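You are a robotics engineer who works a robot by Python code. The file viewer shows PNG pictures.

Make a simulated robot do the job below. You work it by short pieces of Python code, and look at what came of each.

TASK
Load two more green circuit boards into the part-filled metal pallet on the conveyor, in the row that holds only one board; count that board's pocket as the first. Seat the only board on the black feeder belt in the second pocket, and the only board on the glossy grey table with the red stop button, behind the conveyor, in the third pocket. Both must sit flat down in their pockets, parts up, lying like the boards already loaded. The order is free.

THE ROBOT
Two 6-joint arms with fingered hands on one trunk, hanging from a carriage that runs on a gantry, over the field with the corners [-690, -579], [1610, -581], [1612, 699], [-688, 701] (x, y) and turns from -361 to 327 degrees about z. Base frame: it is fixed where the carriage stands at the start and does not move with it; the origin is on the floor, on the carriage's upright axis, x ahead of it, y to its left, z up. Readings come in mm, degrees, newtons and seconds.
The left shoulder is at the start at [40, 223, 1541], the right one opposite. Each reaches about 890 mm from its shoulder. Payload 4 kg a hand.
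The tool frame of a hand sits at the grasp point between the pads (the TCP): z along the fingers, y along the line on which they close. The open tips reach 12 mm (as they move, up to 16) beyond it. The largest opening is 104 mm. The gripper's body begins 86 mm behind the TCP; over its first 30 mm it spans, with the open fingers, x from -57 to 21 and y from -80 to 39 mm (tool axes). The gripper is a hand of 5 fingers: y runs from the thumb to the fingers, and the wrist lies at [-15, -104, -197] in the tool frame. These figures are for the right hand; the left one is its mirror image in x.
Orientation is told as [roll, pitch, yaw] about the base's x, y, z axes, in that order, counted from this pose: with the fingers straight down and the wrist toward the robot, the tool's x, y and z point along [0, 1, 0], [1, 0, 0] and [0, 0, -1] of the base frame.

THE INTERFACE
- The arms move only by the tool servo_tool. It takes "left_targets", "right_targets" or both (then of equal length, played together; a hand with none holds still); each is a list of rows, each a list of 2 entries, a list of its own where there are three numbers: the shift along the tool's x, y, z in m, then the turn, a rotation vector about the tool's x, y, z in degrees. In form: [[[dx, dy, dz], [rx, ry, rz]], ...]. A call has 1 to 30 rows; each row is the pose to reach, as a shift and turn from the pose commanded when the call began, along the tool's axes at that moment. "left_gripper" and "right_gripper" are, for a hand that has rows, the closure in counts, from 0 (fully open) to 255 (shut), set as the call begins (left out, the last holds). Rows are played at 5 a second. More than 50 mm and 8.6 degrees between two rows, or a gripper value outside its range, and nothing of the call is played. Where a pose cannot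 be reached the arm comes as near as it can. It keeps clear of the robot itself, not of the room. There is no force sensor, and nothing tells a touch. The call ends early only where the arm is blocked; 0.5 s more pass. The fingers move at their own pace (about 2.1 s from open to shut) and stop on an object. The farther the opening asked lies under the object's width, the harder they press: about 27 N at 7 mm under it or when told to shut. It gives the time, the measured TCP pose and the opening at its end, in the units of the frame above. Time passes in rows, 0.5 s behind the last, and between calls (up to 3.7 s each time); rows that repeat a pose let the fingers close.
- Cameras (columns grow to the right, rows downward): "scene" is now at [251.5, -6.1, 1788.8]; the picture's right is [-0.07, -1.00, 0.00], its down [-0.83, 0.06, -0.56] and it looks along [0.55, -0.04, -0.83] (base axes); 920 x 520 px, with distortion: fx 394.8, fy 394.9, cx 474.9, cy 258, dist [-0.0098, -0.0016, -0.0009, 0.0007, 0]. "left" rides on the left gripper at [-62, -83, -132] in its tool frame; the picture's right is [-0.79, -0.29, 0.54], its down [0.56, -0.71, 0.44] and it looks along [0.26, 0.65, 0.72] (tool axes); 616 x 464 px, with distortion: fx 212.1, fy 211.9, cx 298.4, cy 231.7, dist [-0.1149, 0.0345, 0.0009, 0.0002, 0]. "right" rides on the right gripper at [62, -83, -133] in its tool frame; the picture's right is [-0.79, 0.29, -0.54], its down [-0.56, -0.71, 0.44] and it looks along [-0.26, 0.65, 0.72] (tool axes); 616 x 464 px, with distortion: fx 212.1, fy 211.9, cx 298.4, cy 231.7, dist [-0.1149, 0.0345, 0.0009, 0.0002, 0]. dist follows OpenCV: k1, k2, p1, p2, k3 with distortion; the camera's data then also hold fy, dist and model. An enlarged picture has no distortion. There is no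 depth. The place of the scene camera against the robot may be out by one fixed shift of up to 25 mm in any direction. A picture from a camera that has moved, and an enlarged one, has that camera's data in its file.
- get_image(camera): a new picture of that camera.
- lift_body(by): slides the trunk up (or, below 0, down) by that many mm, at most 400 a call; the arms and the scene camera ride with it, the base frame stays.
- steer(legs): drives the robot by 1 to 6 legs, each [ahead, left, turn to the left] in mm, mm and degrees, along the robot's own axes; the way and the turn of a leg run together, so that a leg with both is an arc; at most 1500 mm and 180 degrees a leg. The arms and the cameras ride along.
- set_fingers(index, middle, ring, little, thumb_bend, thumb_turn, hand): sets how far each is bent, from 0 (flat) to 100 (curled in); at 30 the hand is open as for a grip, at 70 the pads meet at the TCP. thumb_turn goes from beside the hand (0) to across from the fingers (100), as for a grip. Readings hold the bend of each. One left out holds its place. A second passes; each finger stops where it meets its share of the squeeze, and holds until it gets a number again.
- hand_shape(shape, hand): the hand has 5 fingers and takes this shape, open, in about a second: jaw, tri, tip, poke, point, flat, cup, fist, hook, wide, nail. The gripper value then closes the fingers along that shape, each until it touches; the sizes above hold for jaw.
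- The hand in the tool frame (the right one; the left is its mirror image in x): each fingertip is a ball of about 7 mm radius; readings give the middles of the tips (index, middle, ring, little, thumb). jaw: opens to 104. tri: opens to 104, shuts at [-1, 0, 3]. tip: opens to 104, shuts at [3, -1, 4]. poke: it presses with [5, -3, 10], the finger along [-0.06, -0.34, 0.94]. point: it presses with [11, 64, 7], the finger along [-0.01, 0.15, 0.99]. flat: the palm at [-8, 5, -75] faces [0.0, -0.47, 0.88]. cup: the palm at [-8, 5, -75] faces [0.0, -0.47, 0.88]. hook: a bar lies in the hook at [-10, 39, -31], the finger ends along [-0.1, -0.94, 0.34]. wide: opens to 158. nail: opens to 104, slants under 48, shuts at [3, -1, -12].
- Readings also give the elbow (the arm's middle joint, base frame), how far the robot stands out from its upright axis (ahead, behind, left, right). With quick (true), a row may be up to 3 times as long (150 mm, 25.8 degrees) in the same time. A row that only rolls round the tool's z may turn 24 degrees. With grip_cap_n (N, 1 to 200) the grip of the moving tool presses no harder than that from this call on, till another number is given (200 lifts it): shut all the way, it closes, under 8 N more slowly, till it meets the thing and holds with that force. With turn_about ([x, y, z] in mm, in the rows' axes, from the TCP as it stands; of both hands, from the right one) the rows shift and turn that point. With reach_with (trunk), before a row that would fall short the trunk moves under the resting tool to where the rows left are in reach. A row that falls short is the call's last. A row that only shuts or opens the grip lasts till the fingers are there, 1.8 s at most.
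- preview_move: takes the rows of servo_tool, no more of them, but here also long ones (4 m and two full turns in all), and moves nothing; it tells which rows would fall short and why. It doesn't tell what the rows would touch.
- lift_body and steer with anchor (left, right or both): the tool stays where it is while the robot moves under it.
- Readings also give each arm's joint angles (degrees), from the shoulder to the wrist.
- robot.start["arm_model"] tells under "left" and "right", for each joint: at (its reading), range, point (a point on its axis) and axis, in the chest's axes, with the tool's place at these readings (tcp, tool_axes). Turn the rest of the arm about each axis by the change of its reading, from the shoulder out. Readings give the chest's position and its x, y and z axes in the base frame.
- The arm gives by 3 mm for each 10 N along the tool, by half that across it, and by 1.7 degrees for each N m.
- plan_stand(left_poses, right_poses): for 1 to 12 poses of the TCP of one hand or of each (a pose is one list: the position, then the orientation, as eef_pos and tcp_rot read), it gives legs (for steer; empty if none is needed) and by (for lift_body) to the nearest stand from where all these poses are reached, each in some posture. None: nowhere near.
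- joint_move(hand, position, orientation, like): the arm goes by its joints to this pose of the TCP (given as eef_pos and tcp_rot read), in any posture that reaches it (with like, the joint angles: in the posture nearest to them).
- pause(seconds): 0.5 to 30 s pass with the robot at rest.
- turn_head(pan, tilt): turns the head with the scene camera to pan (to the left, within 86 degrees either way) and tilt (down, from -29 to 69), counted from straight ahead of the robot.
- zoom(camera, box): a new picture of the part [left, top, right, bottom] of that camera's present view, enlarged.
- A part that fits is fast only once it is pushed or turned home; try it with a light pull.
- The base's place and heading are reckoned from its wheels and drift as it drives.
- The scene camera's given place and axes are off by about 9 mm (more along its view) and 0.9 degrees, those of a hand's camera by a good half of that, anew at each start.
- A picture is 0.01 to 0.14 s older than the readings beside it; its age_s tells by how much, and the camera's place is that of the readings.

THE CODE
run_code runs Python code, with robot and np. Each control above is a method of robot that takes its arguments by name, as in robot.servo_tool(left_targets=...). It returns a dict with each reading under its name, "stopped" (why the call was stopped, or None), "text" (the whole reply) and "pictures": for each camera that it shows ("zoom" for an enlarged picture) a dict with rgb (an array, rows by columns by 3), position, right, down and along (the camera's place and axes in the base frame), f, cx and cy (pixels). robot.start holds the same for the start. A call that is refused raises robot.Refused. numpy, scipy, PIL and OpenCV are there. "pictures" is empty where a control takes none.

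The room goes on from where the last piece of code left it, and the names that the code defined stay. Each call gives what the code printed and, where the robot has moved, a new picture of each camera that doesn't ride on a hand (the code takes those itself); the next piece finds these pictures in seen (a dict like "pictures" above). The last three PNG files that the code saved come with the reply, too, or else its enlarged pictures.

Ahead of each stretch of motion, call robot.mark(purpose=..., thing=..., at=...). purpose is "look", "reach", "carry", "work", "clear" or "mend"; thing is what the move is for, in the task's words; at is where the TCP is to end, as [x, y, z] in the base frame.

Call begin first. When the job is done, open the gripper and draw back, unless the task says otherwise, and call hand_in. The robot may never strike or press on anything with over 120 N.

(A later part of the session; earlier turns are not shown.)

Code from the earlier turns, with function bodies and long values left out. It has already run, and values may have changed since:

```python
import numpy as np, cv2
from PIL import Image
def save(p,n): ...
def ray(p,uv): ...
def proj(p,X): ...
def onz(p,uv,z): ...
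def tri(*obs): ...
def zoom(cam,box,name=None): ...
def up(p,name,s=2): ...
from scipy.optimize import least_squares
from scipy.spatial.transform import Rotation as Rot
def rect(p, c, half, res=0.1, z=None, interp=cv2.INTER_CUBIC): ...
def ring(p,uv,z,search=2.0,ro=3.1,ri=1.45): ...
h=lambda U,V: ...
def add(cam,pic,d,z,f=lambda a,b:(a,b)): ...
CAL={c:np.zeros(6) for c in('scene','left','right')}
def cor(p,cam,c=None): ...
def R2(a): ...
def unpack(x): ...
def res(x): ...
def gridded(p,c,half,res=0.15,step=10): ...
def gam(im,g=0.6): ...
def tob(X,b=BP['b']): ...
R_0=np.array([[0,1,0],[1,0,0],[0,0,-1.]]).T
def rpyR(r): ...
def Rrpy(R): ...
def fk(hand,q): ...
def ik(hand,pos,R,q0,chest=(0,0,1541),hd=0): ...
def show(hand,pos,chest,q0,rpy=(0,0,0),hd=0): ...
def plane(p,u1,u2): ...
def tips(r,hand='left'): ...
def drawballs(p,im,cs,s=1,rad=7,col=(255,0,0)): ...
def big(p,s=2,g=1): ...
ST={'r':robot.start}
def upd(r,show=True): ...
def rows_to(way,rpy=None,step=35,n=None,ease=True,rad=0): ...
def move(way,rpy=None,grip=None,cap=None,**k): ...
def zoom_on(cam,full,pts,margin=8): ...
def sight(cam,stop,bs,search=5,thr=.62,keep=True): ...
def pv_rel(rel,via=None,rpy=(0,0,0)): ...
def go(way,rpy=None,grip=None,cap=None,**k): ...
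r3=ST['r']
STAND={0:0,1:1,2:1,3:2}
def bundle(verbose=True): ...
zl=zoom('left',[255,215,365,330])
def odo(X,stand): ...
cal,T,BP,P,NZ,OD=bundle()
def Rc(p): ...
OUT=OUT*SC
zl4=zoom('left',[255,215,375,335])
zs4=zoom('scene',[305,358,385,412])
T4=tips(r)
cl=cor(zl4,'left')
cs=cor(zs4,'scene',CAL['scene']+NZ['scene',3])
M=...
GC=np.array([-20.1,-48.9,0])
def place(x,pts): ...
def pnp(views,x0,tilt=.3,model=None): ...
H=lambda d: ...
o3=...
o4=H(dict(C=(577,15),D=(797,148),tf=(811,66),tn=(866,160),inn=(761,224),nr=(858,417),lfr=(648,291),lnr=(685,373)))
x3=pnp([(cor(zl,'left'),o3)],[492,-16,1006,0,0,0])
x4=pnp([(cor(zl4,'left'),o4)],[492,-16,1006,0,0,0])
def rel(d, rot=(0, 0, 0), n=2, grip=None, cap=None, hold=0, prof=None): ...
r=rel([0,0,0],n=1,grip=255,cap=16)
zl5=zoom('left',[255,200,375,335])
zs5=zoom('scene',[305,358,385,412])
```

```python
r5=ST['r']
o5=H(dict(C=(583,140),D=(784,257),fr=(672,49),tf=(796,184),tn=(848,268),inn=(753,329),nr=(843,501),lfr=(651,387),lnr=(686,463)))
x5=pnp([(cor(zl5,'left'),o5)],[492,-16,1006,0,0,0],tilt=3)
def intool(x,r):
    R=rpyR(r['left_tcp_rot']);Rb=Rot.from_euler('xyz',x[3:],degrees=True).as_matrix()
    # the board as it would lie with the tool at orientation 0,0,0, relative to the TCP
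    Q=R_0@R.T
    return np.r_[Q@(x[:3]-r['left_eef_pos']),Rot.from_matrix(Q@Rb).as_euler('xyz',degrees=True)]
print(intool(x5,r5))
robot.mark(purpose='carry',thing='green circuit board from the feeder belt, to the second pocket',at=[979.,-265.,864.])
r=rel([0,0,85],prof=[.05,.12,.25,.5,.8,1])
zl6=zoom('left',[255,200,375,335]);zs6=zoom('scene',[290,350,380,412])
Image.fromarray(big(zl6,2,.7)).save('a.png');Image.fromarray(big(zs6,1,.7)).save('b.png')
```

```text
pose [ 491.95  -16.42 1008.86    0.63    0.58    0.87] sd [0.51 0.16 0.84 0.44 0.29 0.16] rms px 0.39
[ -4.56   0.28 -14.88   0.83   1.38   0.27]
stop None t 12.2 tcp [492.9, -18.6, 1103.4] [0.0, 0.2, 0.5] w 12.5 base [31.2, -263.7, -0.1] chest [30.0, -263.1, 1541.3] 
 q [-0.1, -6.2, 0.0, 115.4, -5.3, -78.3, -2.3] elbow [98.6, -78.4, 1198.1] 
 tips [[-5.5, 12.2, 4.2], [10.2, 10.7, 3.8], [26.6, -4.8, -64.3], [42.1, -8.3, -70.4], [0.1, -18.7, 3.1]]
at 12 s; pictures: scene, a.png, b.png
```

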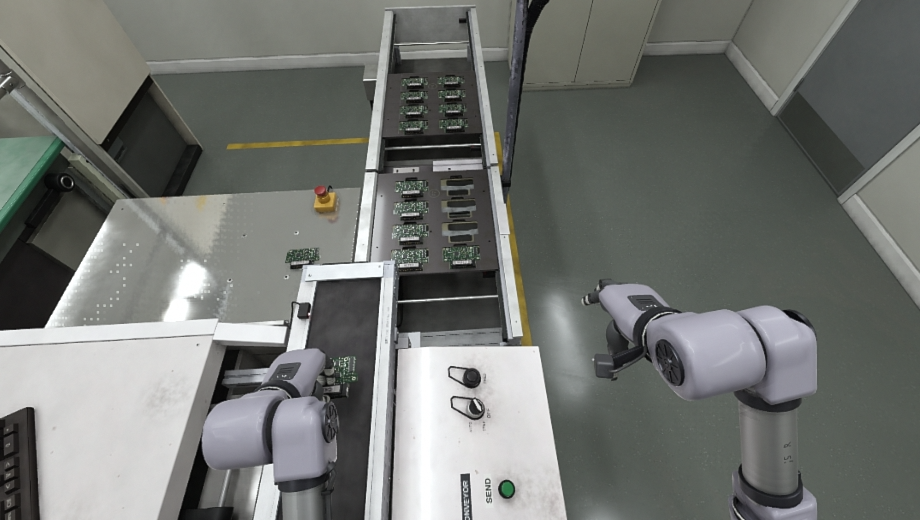

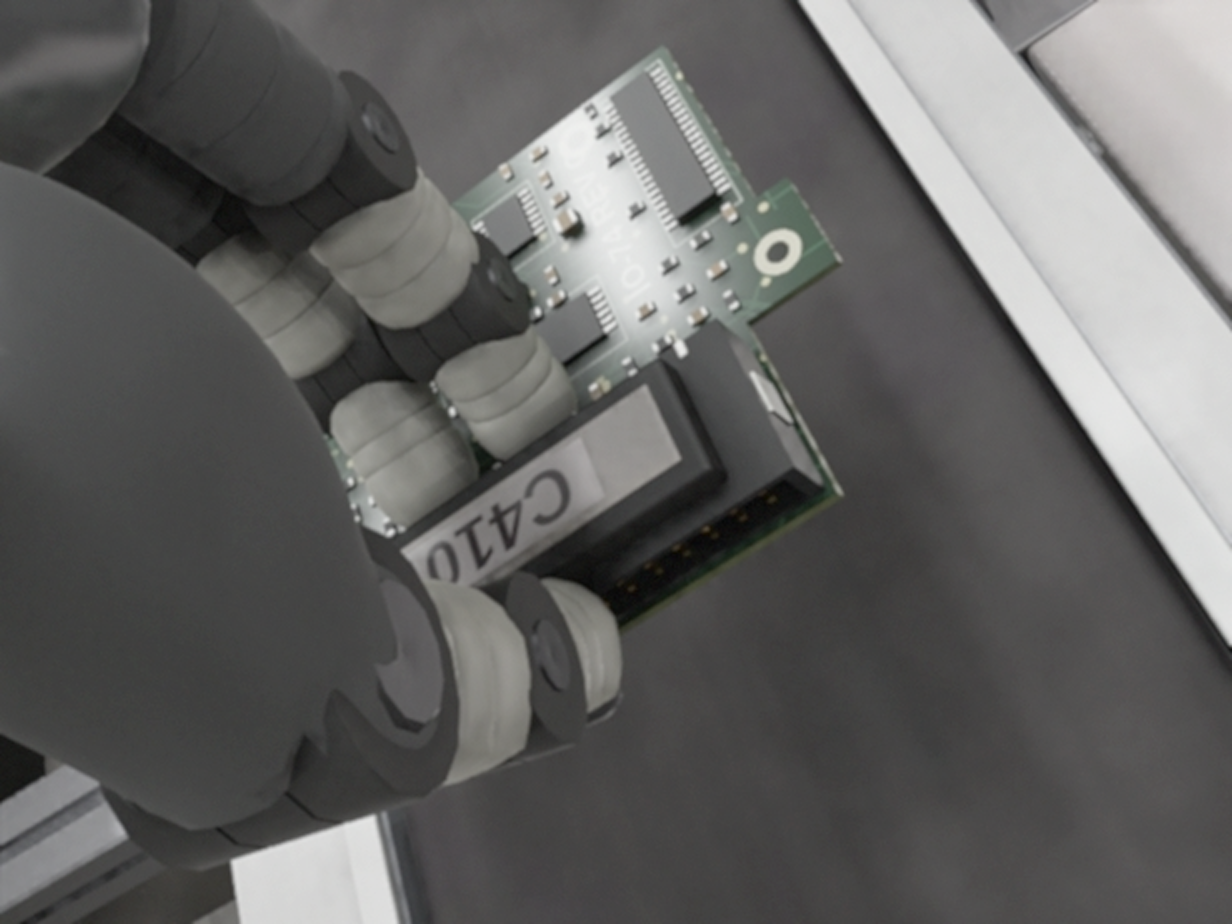

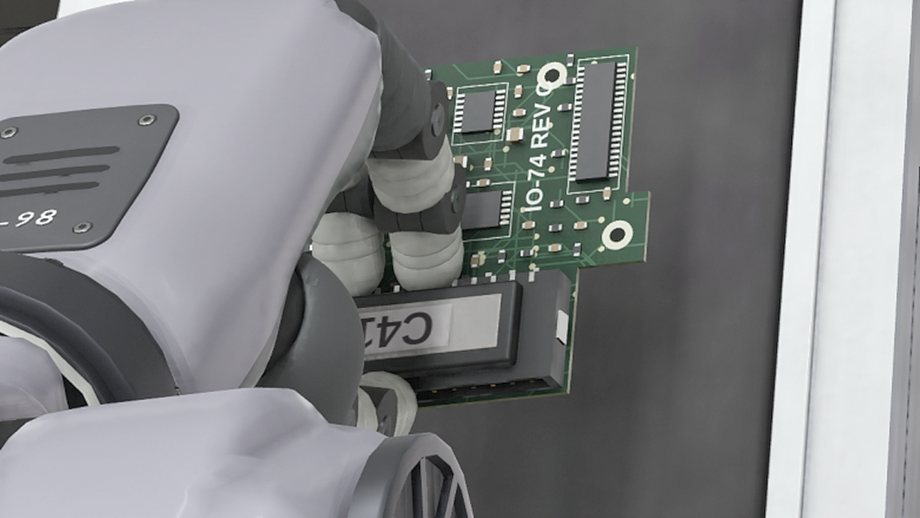

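```python
r6=ST['r']
o6=H(dict(D=(777,252),fr=(663,46),tf=(787,180),tn=(839,260),inn=(748,323),nr=(839,493),lfr=(645,385),lnr=(681,459)))
x6=pnp([(cor(zl6,'left'),o6)],[488,-18,1088,0,0,0],tilt=3);print(intool(x6,r6))
pk={}
pitch=(BP['l4'][0]-BP['l1'][0])/3;print(pitch)
for i in(1,2,3): pk[i]=np.r_[BP['p1'][:2]+R2(-.1)@(GC[:2]+[pitch*(i-1),0]),BP['p1'][3]]
print(pk)
upd(robot.steer(legs=[[500,-255,0]]))
STAND[7]=3
o1=sight('left',7,['p1','l2','l3','l4'],12,.7,keep=False)
o2=sight('scene',7,['p1','l2','l3','l4'],12,.7,keep=False)
L7=robot.get_image(camera='left')['pictures']['left'];up(L7,'a')
```

```text
pose [ 487.83  -15.87 1085.66   -0.97    1.45    1.77] sd [0.53 0.16 0.94 0.55 0.33 0.18] rms px 0.46
[ -4.99   2.77 -17.76  -0.98   1.25   1.27]
91.27272500140346
{1: array([ 887.21, -264.75,  847.31]), 2: array([ 978.48, -264.91,  847.31]), 3: array([1069.75, -265.07,  847.31])}
stop None t 15.4 tcp [995.3, -270.1, 1103.8] [0.0, 0.2, 0.5] w 12.5 base [533.7, -518.0, 0.1] chest [531.8, -518.1, 1541.3] 
 q [-0.1, -6.0, 0.0, 115.4, -5.2, -78.4, -2.2] elbow [601.5, -329.5, 1198.2] 
 tips [[-5.5, 12.2, 4.2], [10.2, 10.7, 3.8], [27.0, -4.3, -64.5], [43.0, -7.5, -69.9], [0.1, -18.7, 3.1]]
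left p1 A 0.89 (3.3 -2.5) | B 0.91 (3.4 -2.4) | C 0.84 (3.2 -2.2) | D 0.91 (3.3 -2.0)
left l2 A 0.87 (3.2 -3.2) | B 0.93 (3.4 -3.2) | C 0.84 (3.1 -3.0) | D 0.92 (3.2 -2.8)
left l3 A 0.33 (0.3 3.8) | B 0.40 (12.0 -1.3) | C 0.49 (9.2 8.2) | D 0.51 (7.0 8.1)
left l4 A 0.27 (4.4 -1.1) | B 0.29 (11.3 -0.1) | C 0.39 (10.1 -5.3) | D 0.46 (-5.6 1.9)
scene p1 A 0.84 (4.1 -2.8) | B 0.52 (-4.7 -10.1) | C 0.79 (4.1 -2.6) | D 0.88 (4.1 -2.6)
scene l2 A 0.42 (-10.2 8.3) | B 0.46 (8.8 4.9) | C 0.32 (-10.9 12.0) | D 0.44 (3.0 5.2)
scene l3 A 0.35 (0.9 1.8) | B 0.35 (9.4 -4.5) | C 0.21 (9.3 -12.0) | D 0.46 (2.6 -0.9)
scene l4 A 0.85 (3.8 -2.9) | B 0.90 (3.7 -2.9) | C 0.72 (3.8 -2.8) | D 0.86 (3.8 -2.8)
at 15 s; pictures: scene, a.png
```

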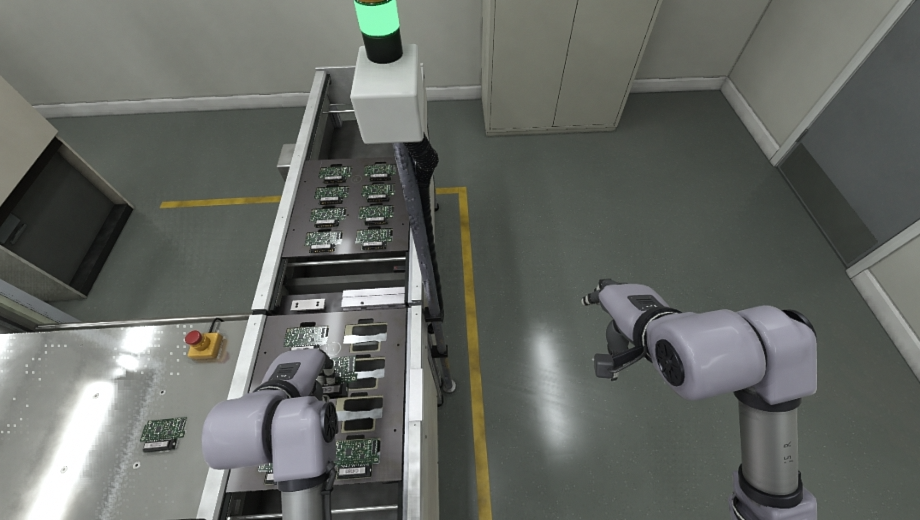

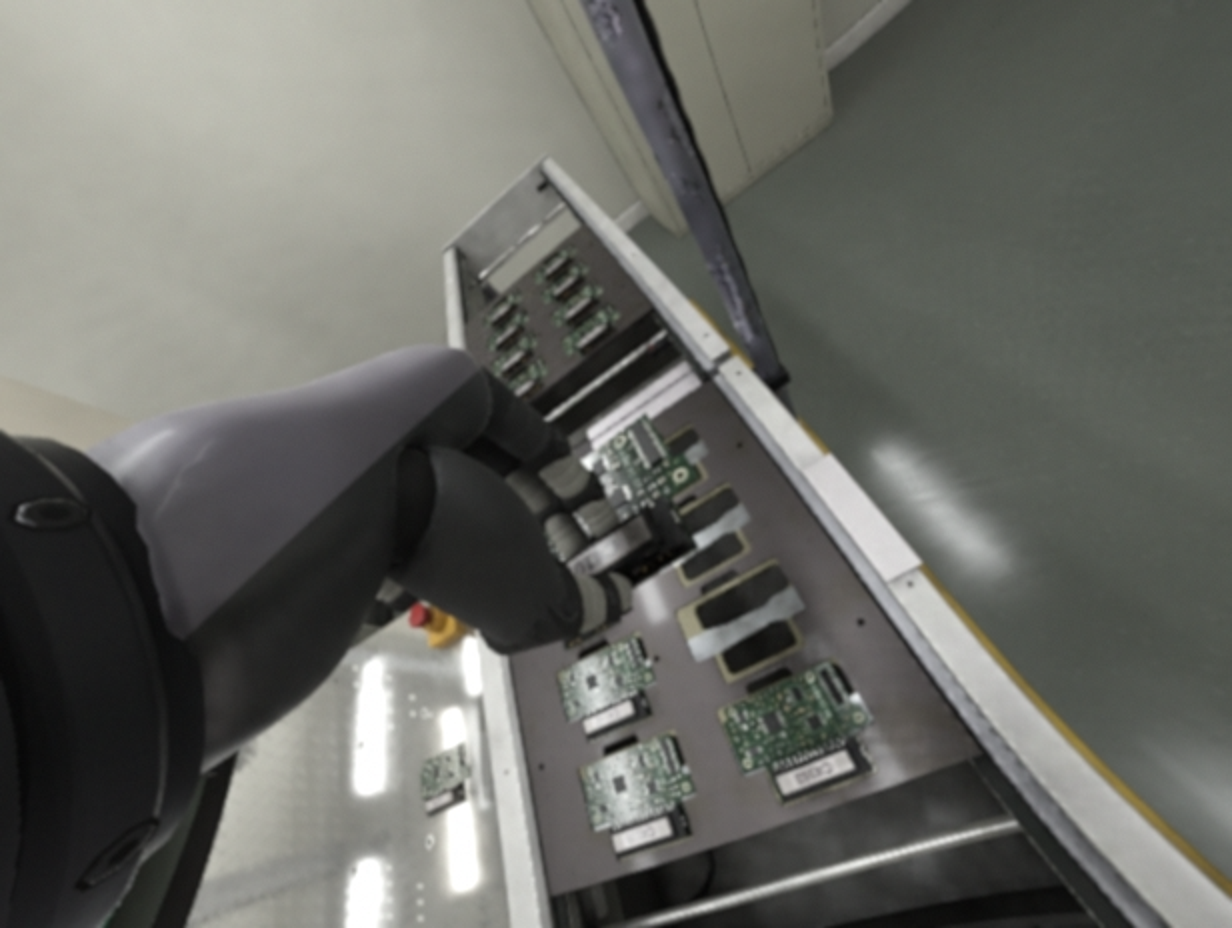

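```python
r7=ST['r']
q1=zoom('left',[330,270,430,348]);q2=zoom('scene',[318,388,398,440]);q3=zoom('left',[350,320,450,405]);q4=zoom('scene',[318,428,398,485]);q5=zoom('scene',[325,350,405,400])
Image.fromarray(big(q1,2,.7)).save('a.png');Image.fromarray(big(q2,2,.7)).save('b.png');Image.fromarray(big(q3,2,.7)).save('c.png')
```

```text
at 15 s; pictures: a.png, b.png, c.png
```

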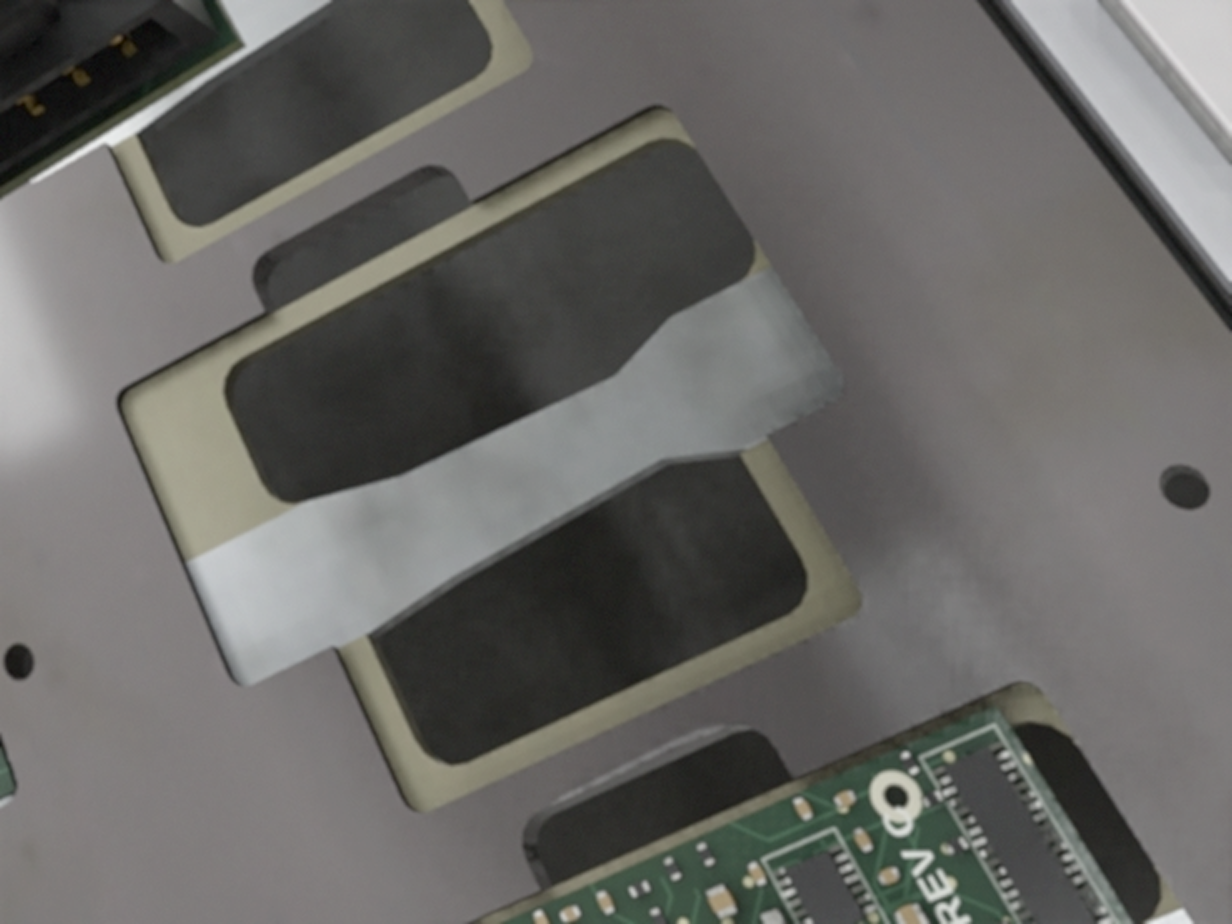

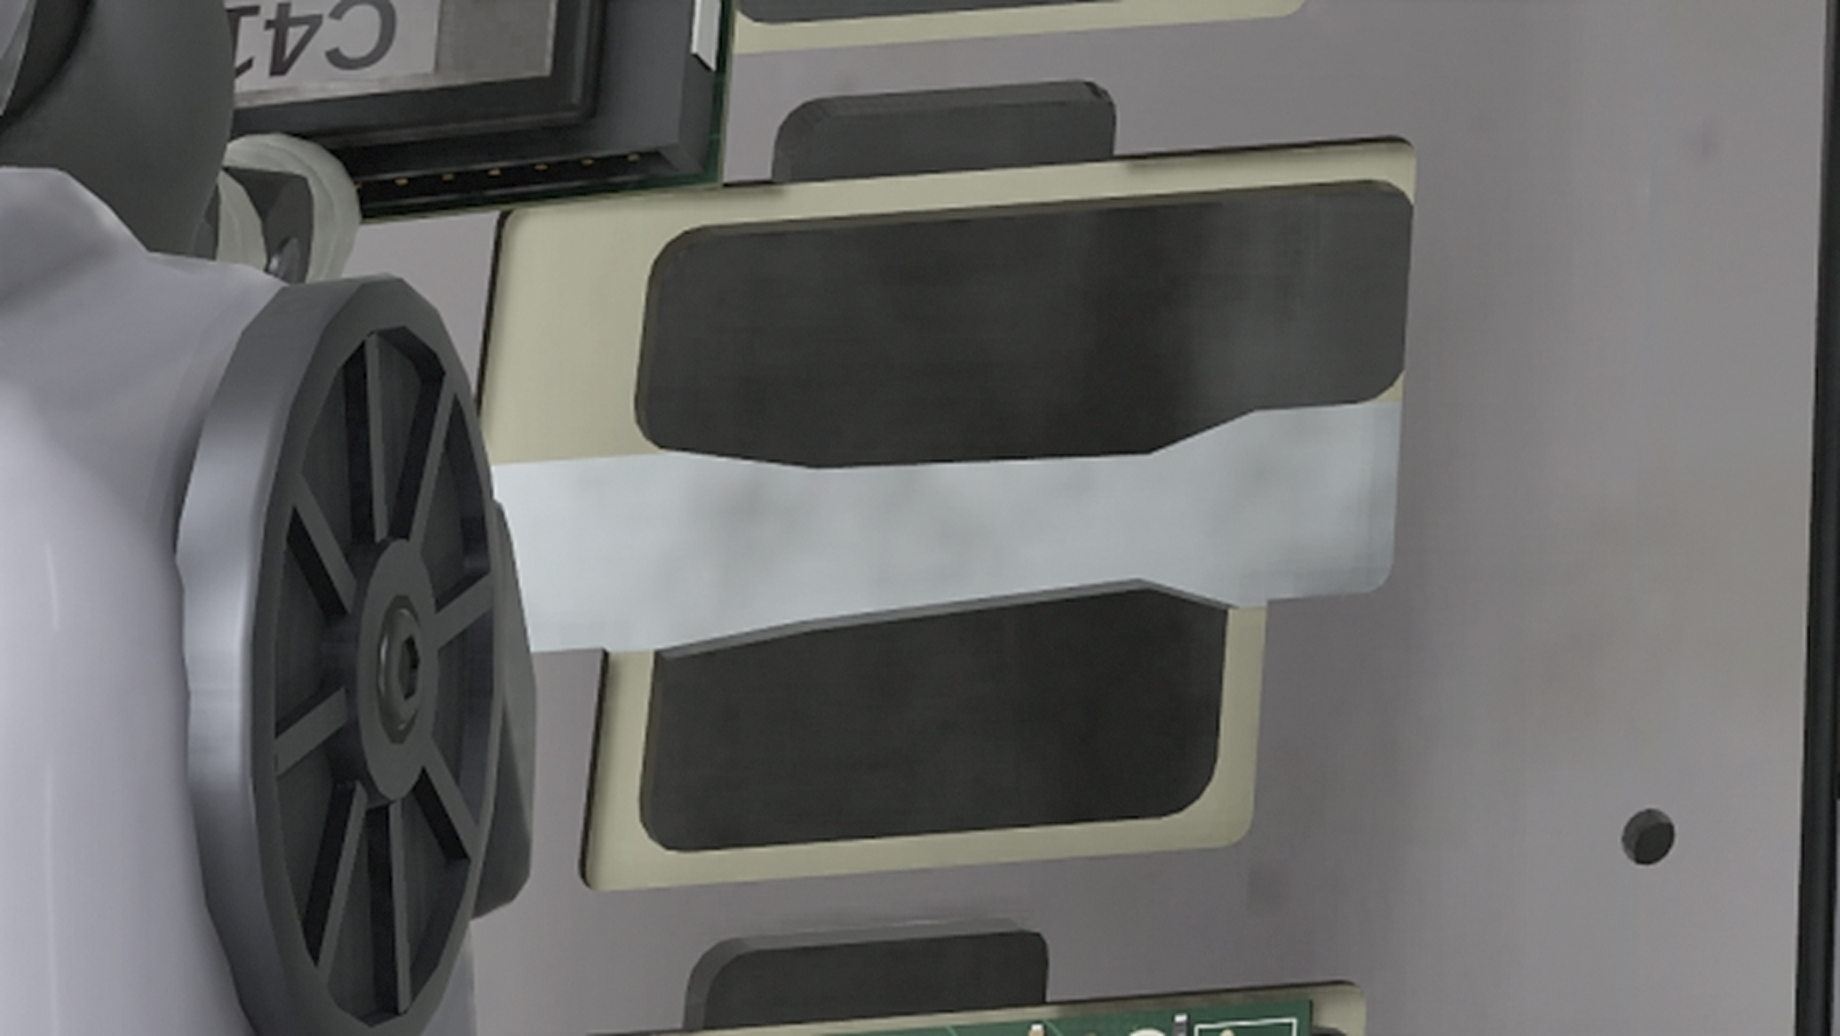

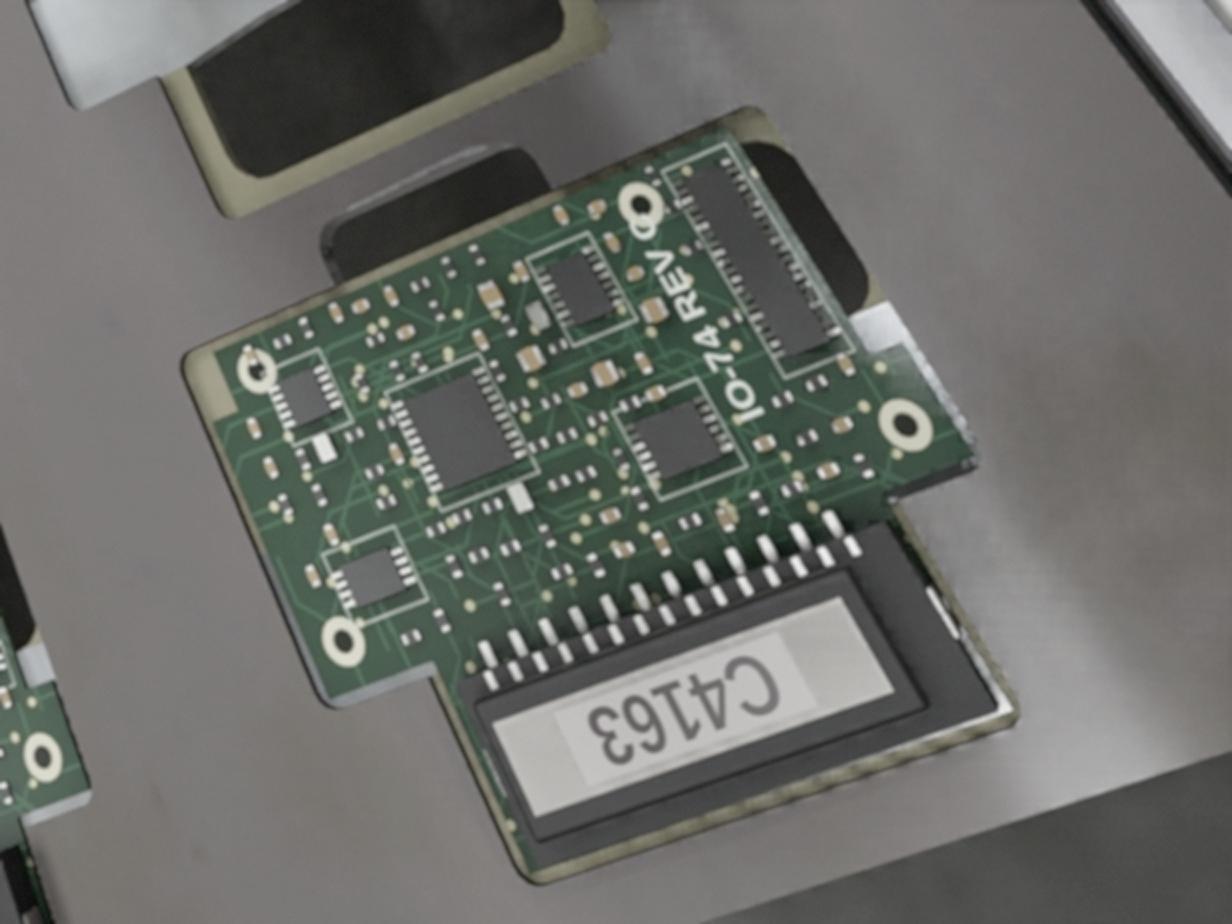

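```python
def rings(p,cam,x,keys='ABCD',search=3,thr=.65,off=(0,0,0)):
    c=cor(p,cam);o={}
    for k in keys:
        X=place(x,[np.array(M[k])+off])[0];uv,sc=ring(c,proj(c,X)[0],X[2],search)
        if sc>thr:o[k]=uv
        else: print('no ring',k,round(sc,2))
    return c,o
xp=np.r_[pk[1]+[3.3,-2.4,0],0,0,0]
c3,o=rings(q3,'left',xp)
o.update(H(dict(lfl=(492,724),lfr=(842,596),lnr=(894,690),lnl=(536,817))))
xp=pnp([(c3,o)],xp,tilt=.15)
def overlay(c,polys,s=2,g=.7,cols=((255,0,0),(0,255,255),(255,255,0))):
    im=big(c,s,g)
    for Pl,col in zip(polys,cols):
        Pl=np.vstack([np.linspace(a,b,8) for a,b in zip(Pl,np.roll(Pl,-1,0))])
        cv2.polylines(im,[np.round(((proj(c,Pl)+.5)*s-.5)*16).astype(np.int32)],True,col,1,cv2.LINE_AA,4)
    return Image.fromarray(im)
O3=np.c_[OUT,np.zeros(len(OUT))]
def shift(x,d): return np.r_[place(x,[GC+d])[0],x[3:]]
x2=shift(xp,[pitch,0,0]);print(x2)
overlay(cor(q1,'left'),[place(x2,O3+[0,0,1.4]),place(xp,O3)]).save('a.png')
overlay(c3,[place(xp,O3)]).save('b.png')
c4,o=rings(q4,'scene',xp,'ACD');xs=pnp([(c4,o)],xp,tilt=.05)
cq=cor(q1,'left');cs=cor(q2,'scene')
print('hole',onz(cq,h(1185,486),xp[2]+1.4),onz(cs,h(1648,837),xp[2]+1.4),tri((cq,h(1185,486)),(cs,h(1648,837))))
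```

```text
pose [ 890.58 -266.81  846.37   -0.03   -0.     -0.16] sd [0.05 0.13 0.6  0.15 0.14 0.07] rms px 0.33
[ 981.85 -267.06  846.38   -0.03   -0.     -0.16]
pose [ 891.39 -267.28  846.09   -0.      0.     -0.1 ] sd [0.26 0.41 1.62 0.05 0.05 0.09] rms px 0.06
hole [ 966.06 -347.29  847.77] [ 966.88 -347.74  847.77] (array([ 966.7, -347.4,  846.5]), [0.4, 0.4])
at 15 s; pictures: a.png, b.png
```

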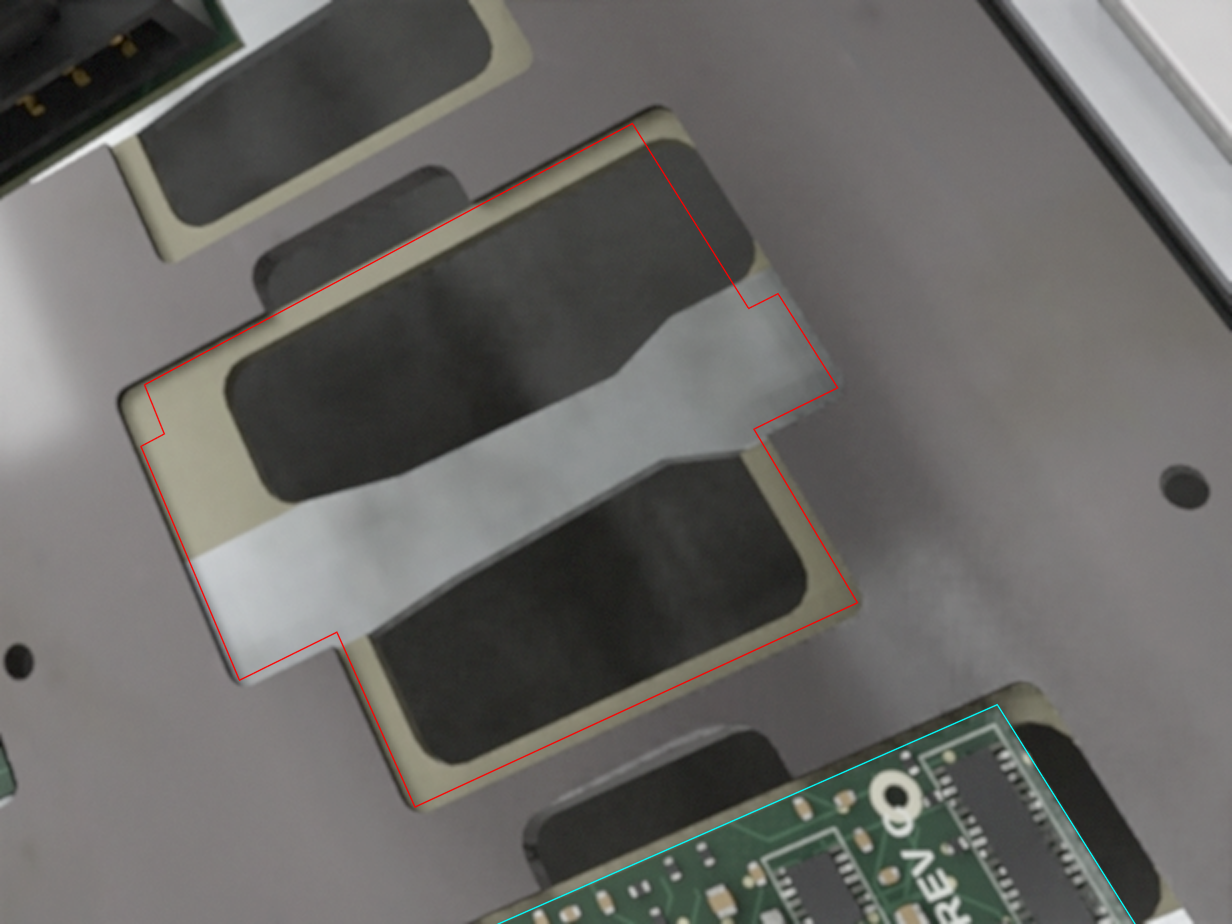

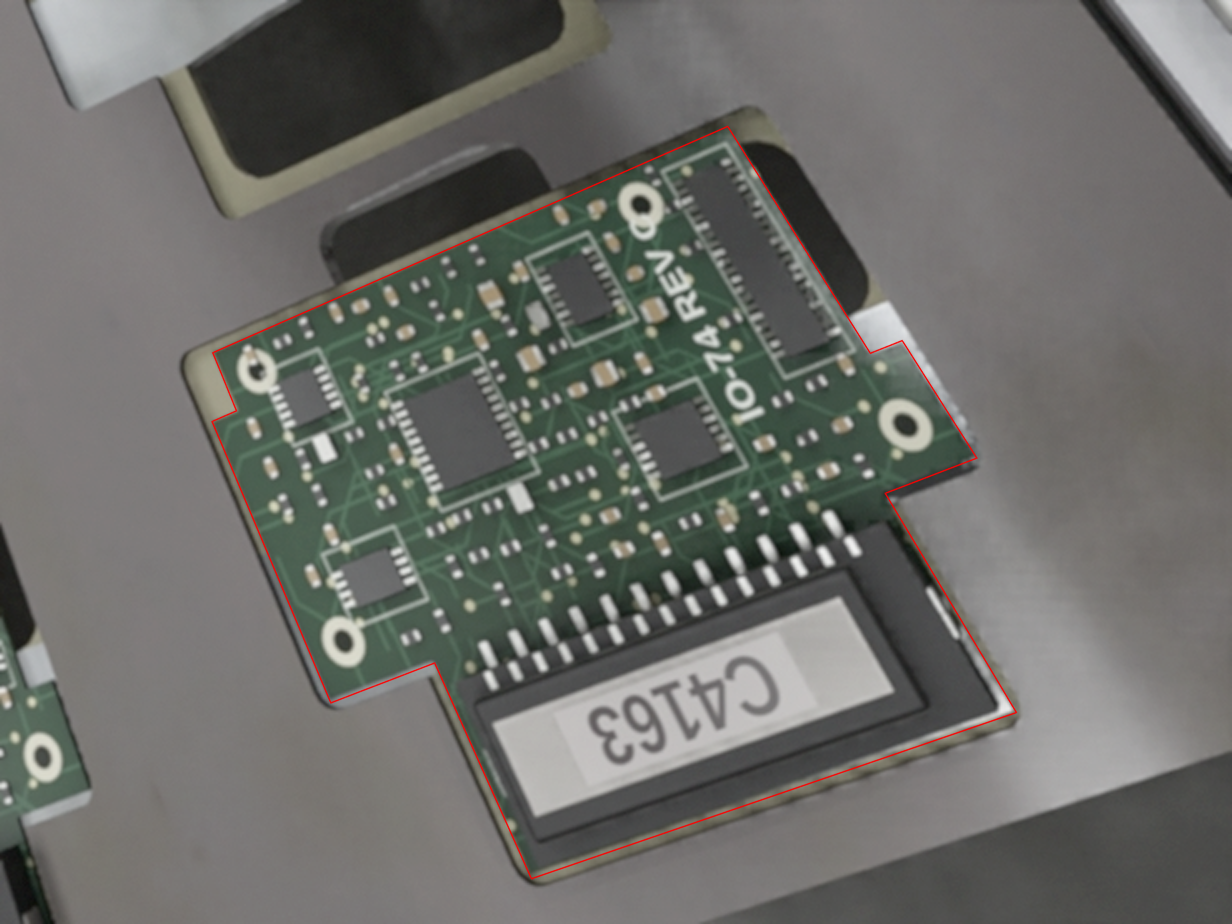

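```python
hl=zoom('left',[280,200,360,295]);hs=zoom('scene',[305,352,365,400])
def fromtool(t,r):
    Q=rpyR(r['left_tcp_rot'])@R_0.T
    return np.r_[r['left_eef_pos']+Q@t[:3],Rot.from_matrix(Q@Rot.from_euler('xyz',t[3:],degrees=True).as_matrix()).as_euler('xyz',degrees=True)]
IT=intool(x6,r6);xh=fromtool(IT,r7)
overlay(cor(hl,'left'),[place(xh,O3),place(xh,[M[k] for k in('lfl','lfr','lnr','lnl')])]).save('a.png')
overlay(cor(hs,'scene'),[place(xh,O3),place(xh,[M[k] for k in('lfl','lfr','lnr','lnl')])]).save('b.png')
```

```text
at 15 s; pictures: a.png, b.png
```

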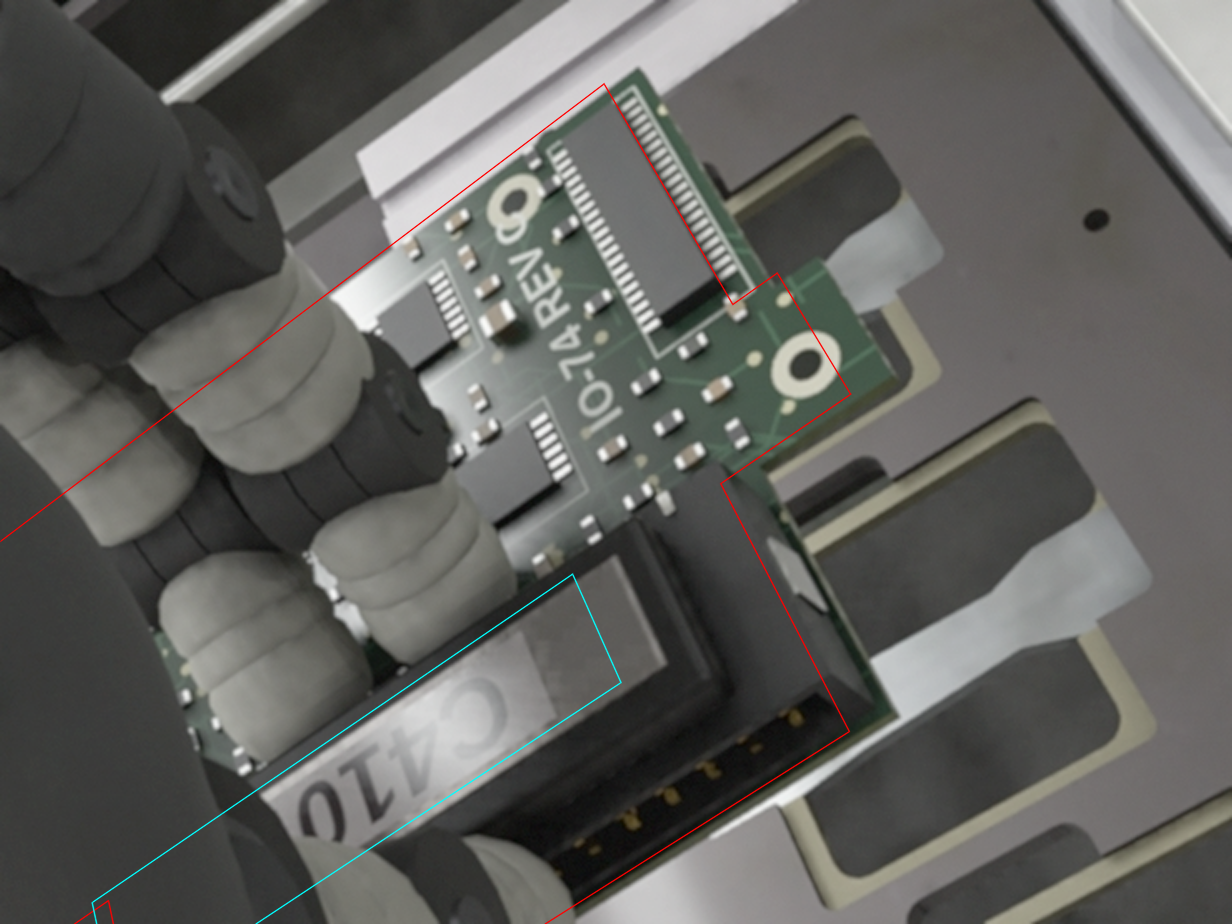

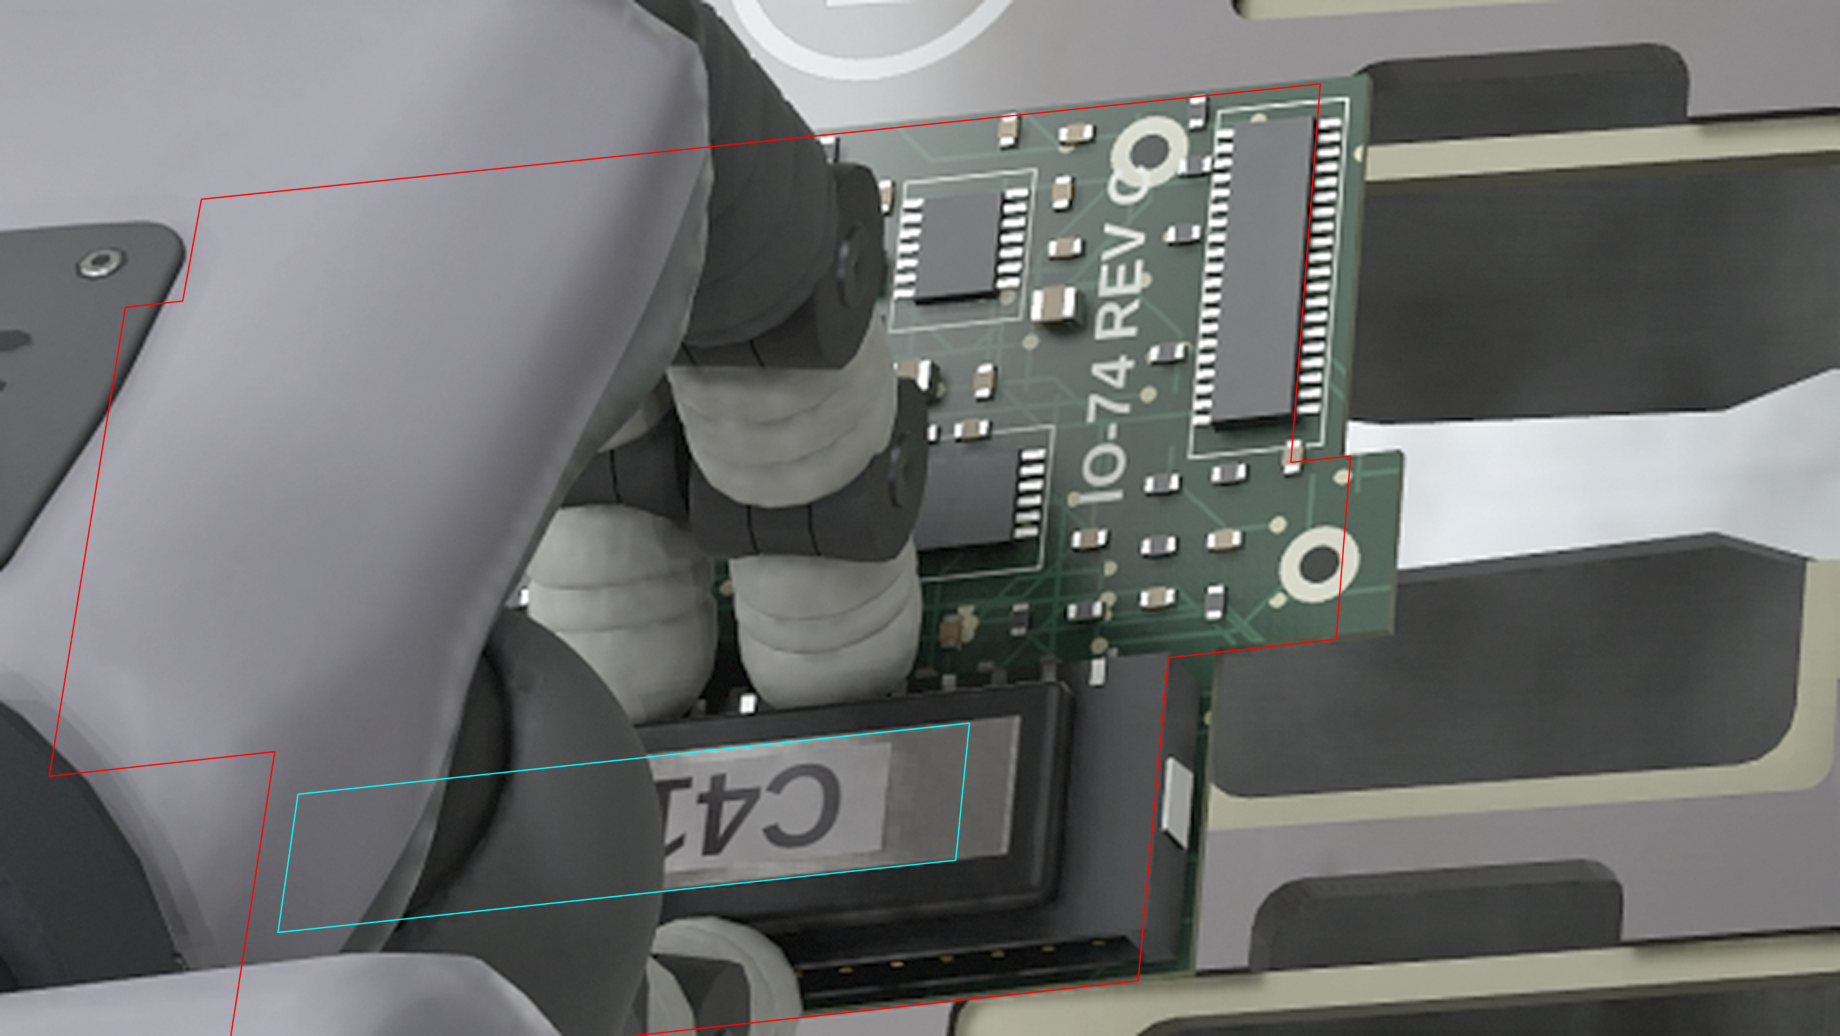

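```python
def fresh():
    g=robot.get_image(camera='left');return g
g=fresh();print(g.keys());print(g['text'][:600])
oh=H(dict(C=(514,202),D=(805,366),fr=(638,67),tf=(823,256),tn=(897,376),inn=(766,466),nr=(896,714),lfr=(615,555),lnr=(667,664)))
os_=H(dict(C=(1149,152),D=(1319,564),fr=(1367,74),tf=(1401,450),tn=(1390,632),nr=(1190,974),lfr=(1020,716),lnr=(1008,853)))
xl=pnp([(cor(hl,'left'),oh)],xh,tilt=3);xs_=pnp([(cor(hs,'scene'),os_)],xh,tilt=3)
print(hl['position'],zl6['position']-r6['left_eef_pos'],hl['position']-r7['left_eef_pos'])
```

```text
dict_keys(['stopped', 'text', 'taken', 'pictures'])
taken
pose [ 989.13 -271.43 1086.89   -0.39    1.69    1.69] sd [0.34 0.11 0.58 0.29 0.22 0.12] rms px 0.68
pose [ 989.07 -272.78 1090.58   -0.75    1.49    1.86] sd [0.68 0.57 2.02 0.4  0.32 0.16] rms px 0.47
[ 913.3 -334.8 1235.9] [-81.8 -61.  131.9] [-82.  -64.7 132.1]
at 15 s; pictures: none, as the robot has not moved
```

```python
Rct=Rc(zl6).T@rpyR(r6['left_tcp_rot']);pct=Rc(zl6).T@(np.array(r6['left_eef_pos'])-zl6['position'])
def toolof(p): return p['position']+Rc(p)@pct, Rot.from_matrix(Rc(p)@Rct).as_matrix()
def E(x): return Rot.from_euler('xyz',x[3:],degrees=True).as_matrix()
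def delta(p,x,xt):
    pt,Rt=toolof(p);Q=E(xt)@E(x).T
    return xt[:3]+Q@(pt-x[:3])-pt, Rot.from_matrix(Q).as_rotvec(degrees=True)
def ease(n):
    t=np.arange(1,n+1)/n;return .35*t+.65*(3*t*t-2*t**3)
xh=np.r_[xl[:3],(2*xl[3:]+xs_[3:])/3]
d,rv=delta(hl,xh,x2+[0,0,14,0,0,0]);print(d,rv)
print(robot.preview_move(left_targets=rows_to([np.array(ST['r']['left_eef_pos'])+d+[0,0,-15]]))['text'].split('\n')[0])
robot.mark(purpose='carry',thing='green circuit board from the feeder belt, to the second pocket',at=[987.,-269.,864.])
r8=rel(d,rv,prof=ease(9),hold=1)
L8=robot.get_image(camera='left')['pictures']['left'];up(L8,'c')
hl=zoom('left',[280,200,380,320]);hs=zoom('scene',[325,385,392,440])
xh=x2+[0,0,14,0,0,0]
LAB=[M[k] for k in('lfl','lfr','lnr','lnl')]
overlay(cor(hl,'left'),[place(xh,O3),place(x2,O3+[0,0,1.4])]).save('a.png')
overlay(cor(hs,'scene'),[place(xh,O3),place(x2,O3+[0,0,1.4])]).save('b.png')
```

```text
[  -7.85    4.05 -226.38] [ 0.5  -1.62 -1.91]
every row is in reach
stop None t 17.8 tcp [986.1, -267.3, 877.3] [0.7, -1.4, -1.2] w 12.1 base [534.0, -518.1, 0.1] chest [532.2, -518.2, 1541.3] 
 q [-1.5, -2.4, 0.0, 73.4, -3.0, -33.5, -0.4] elbow [592.5, -312.9, 1194.2] 
 tips [[-5.5, 12.2, 4.2], [10.2, 10.7, 3.8], [27.0, -4.3, -64.5], [43.1, -6.2, -71.2], [0.1, -18.7, 3.1]]
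at 18 s; pictures: scene, c.png, a.png, b.png
```

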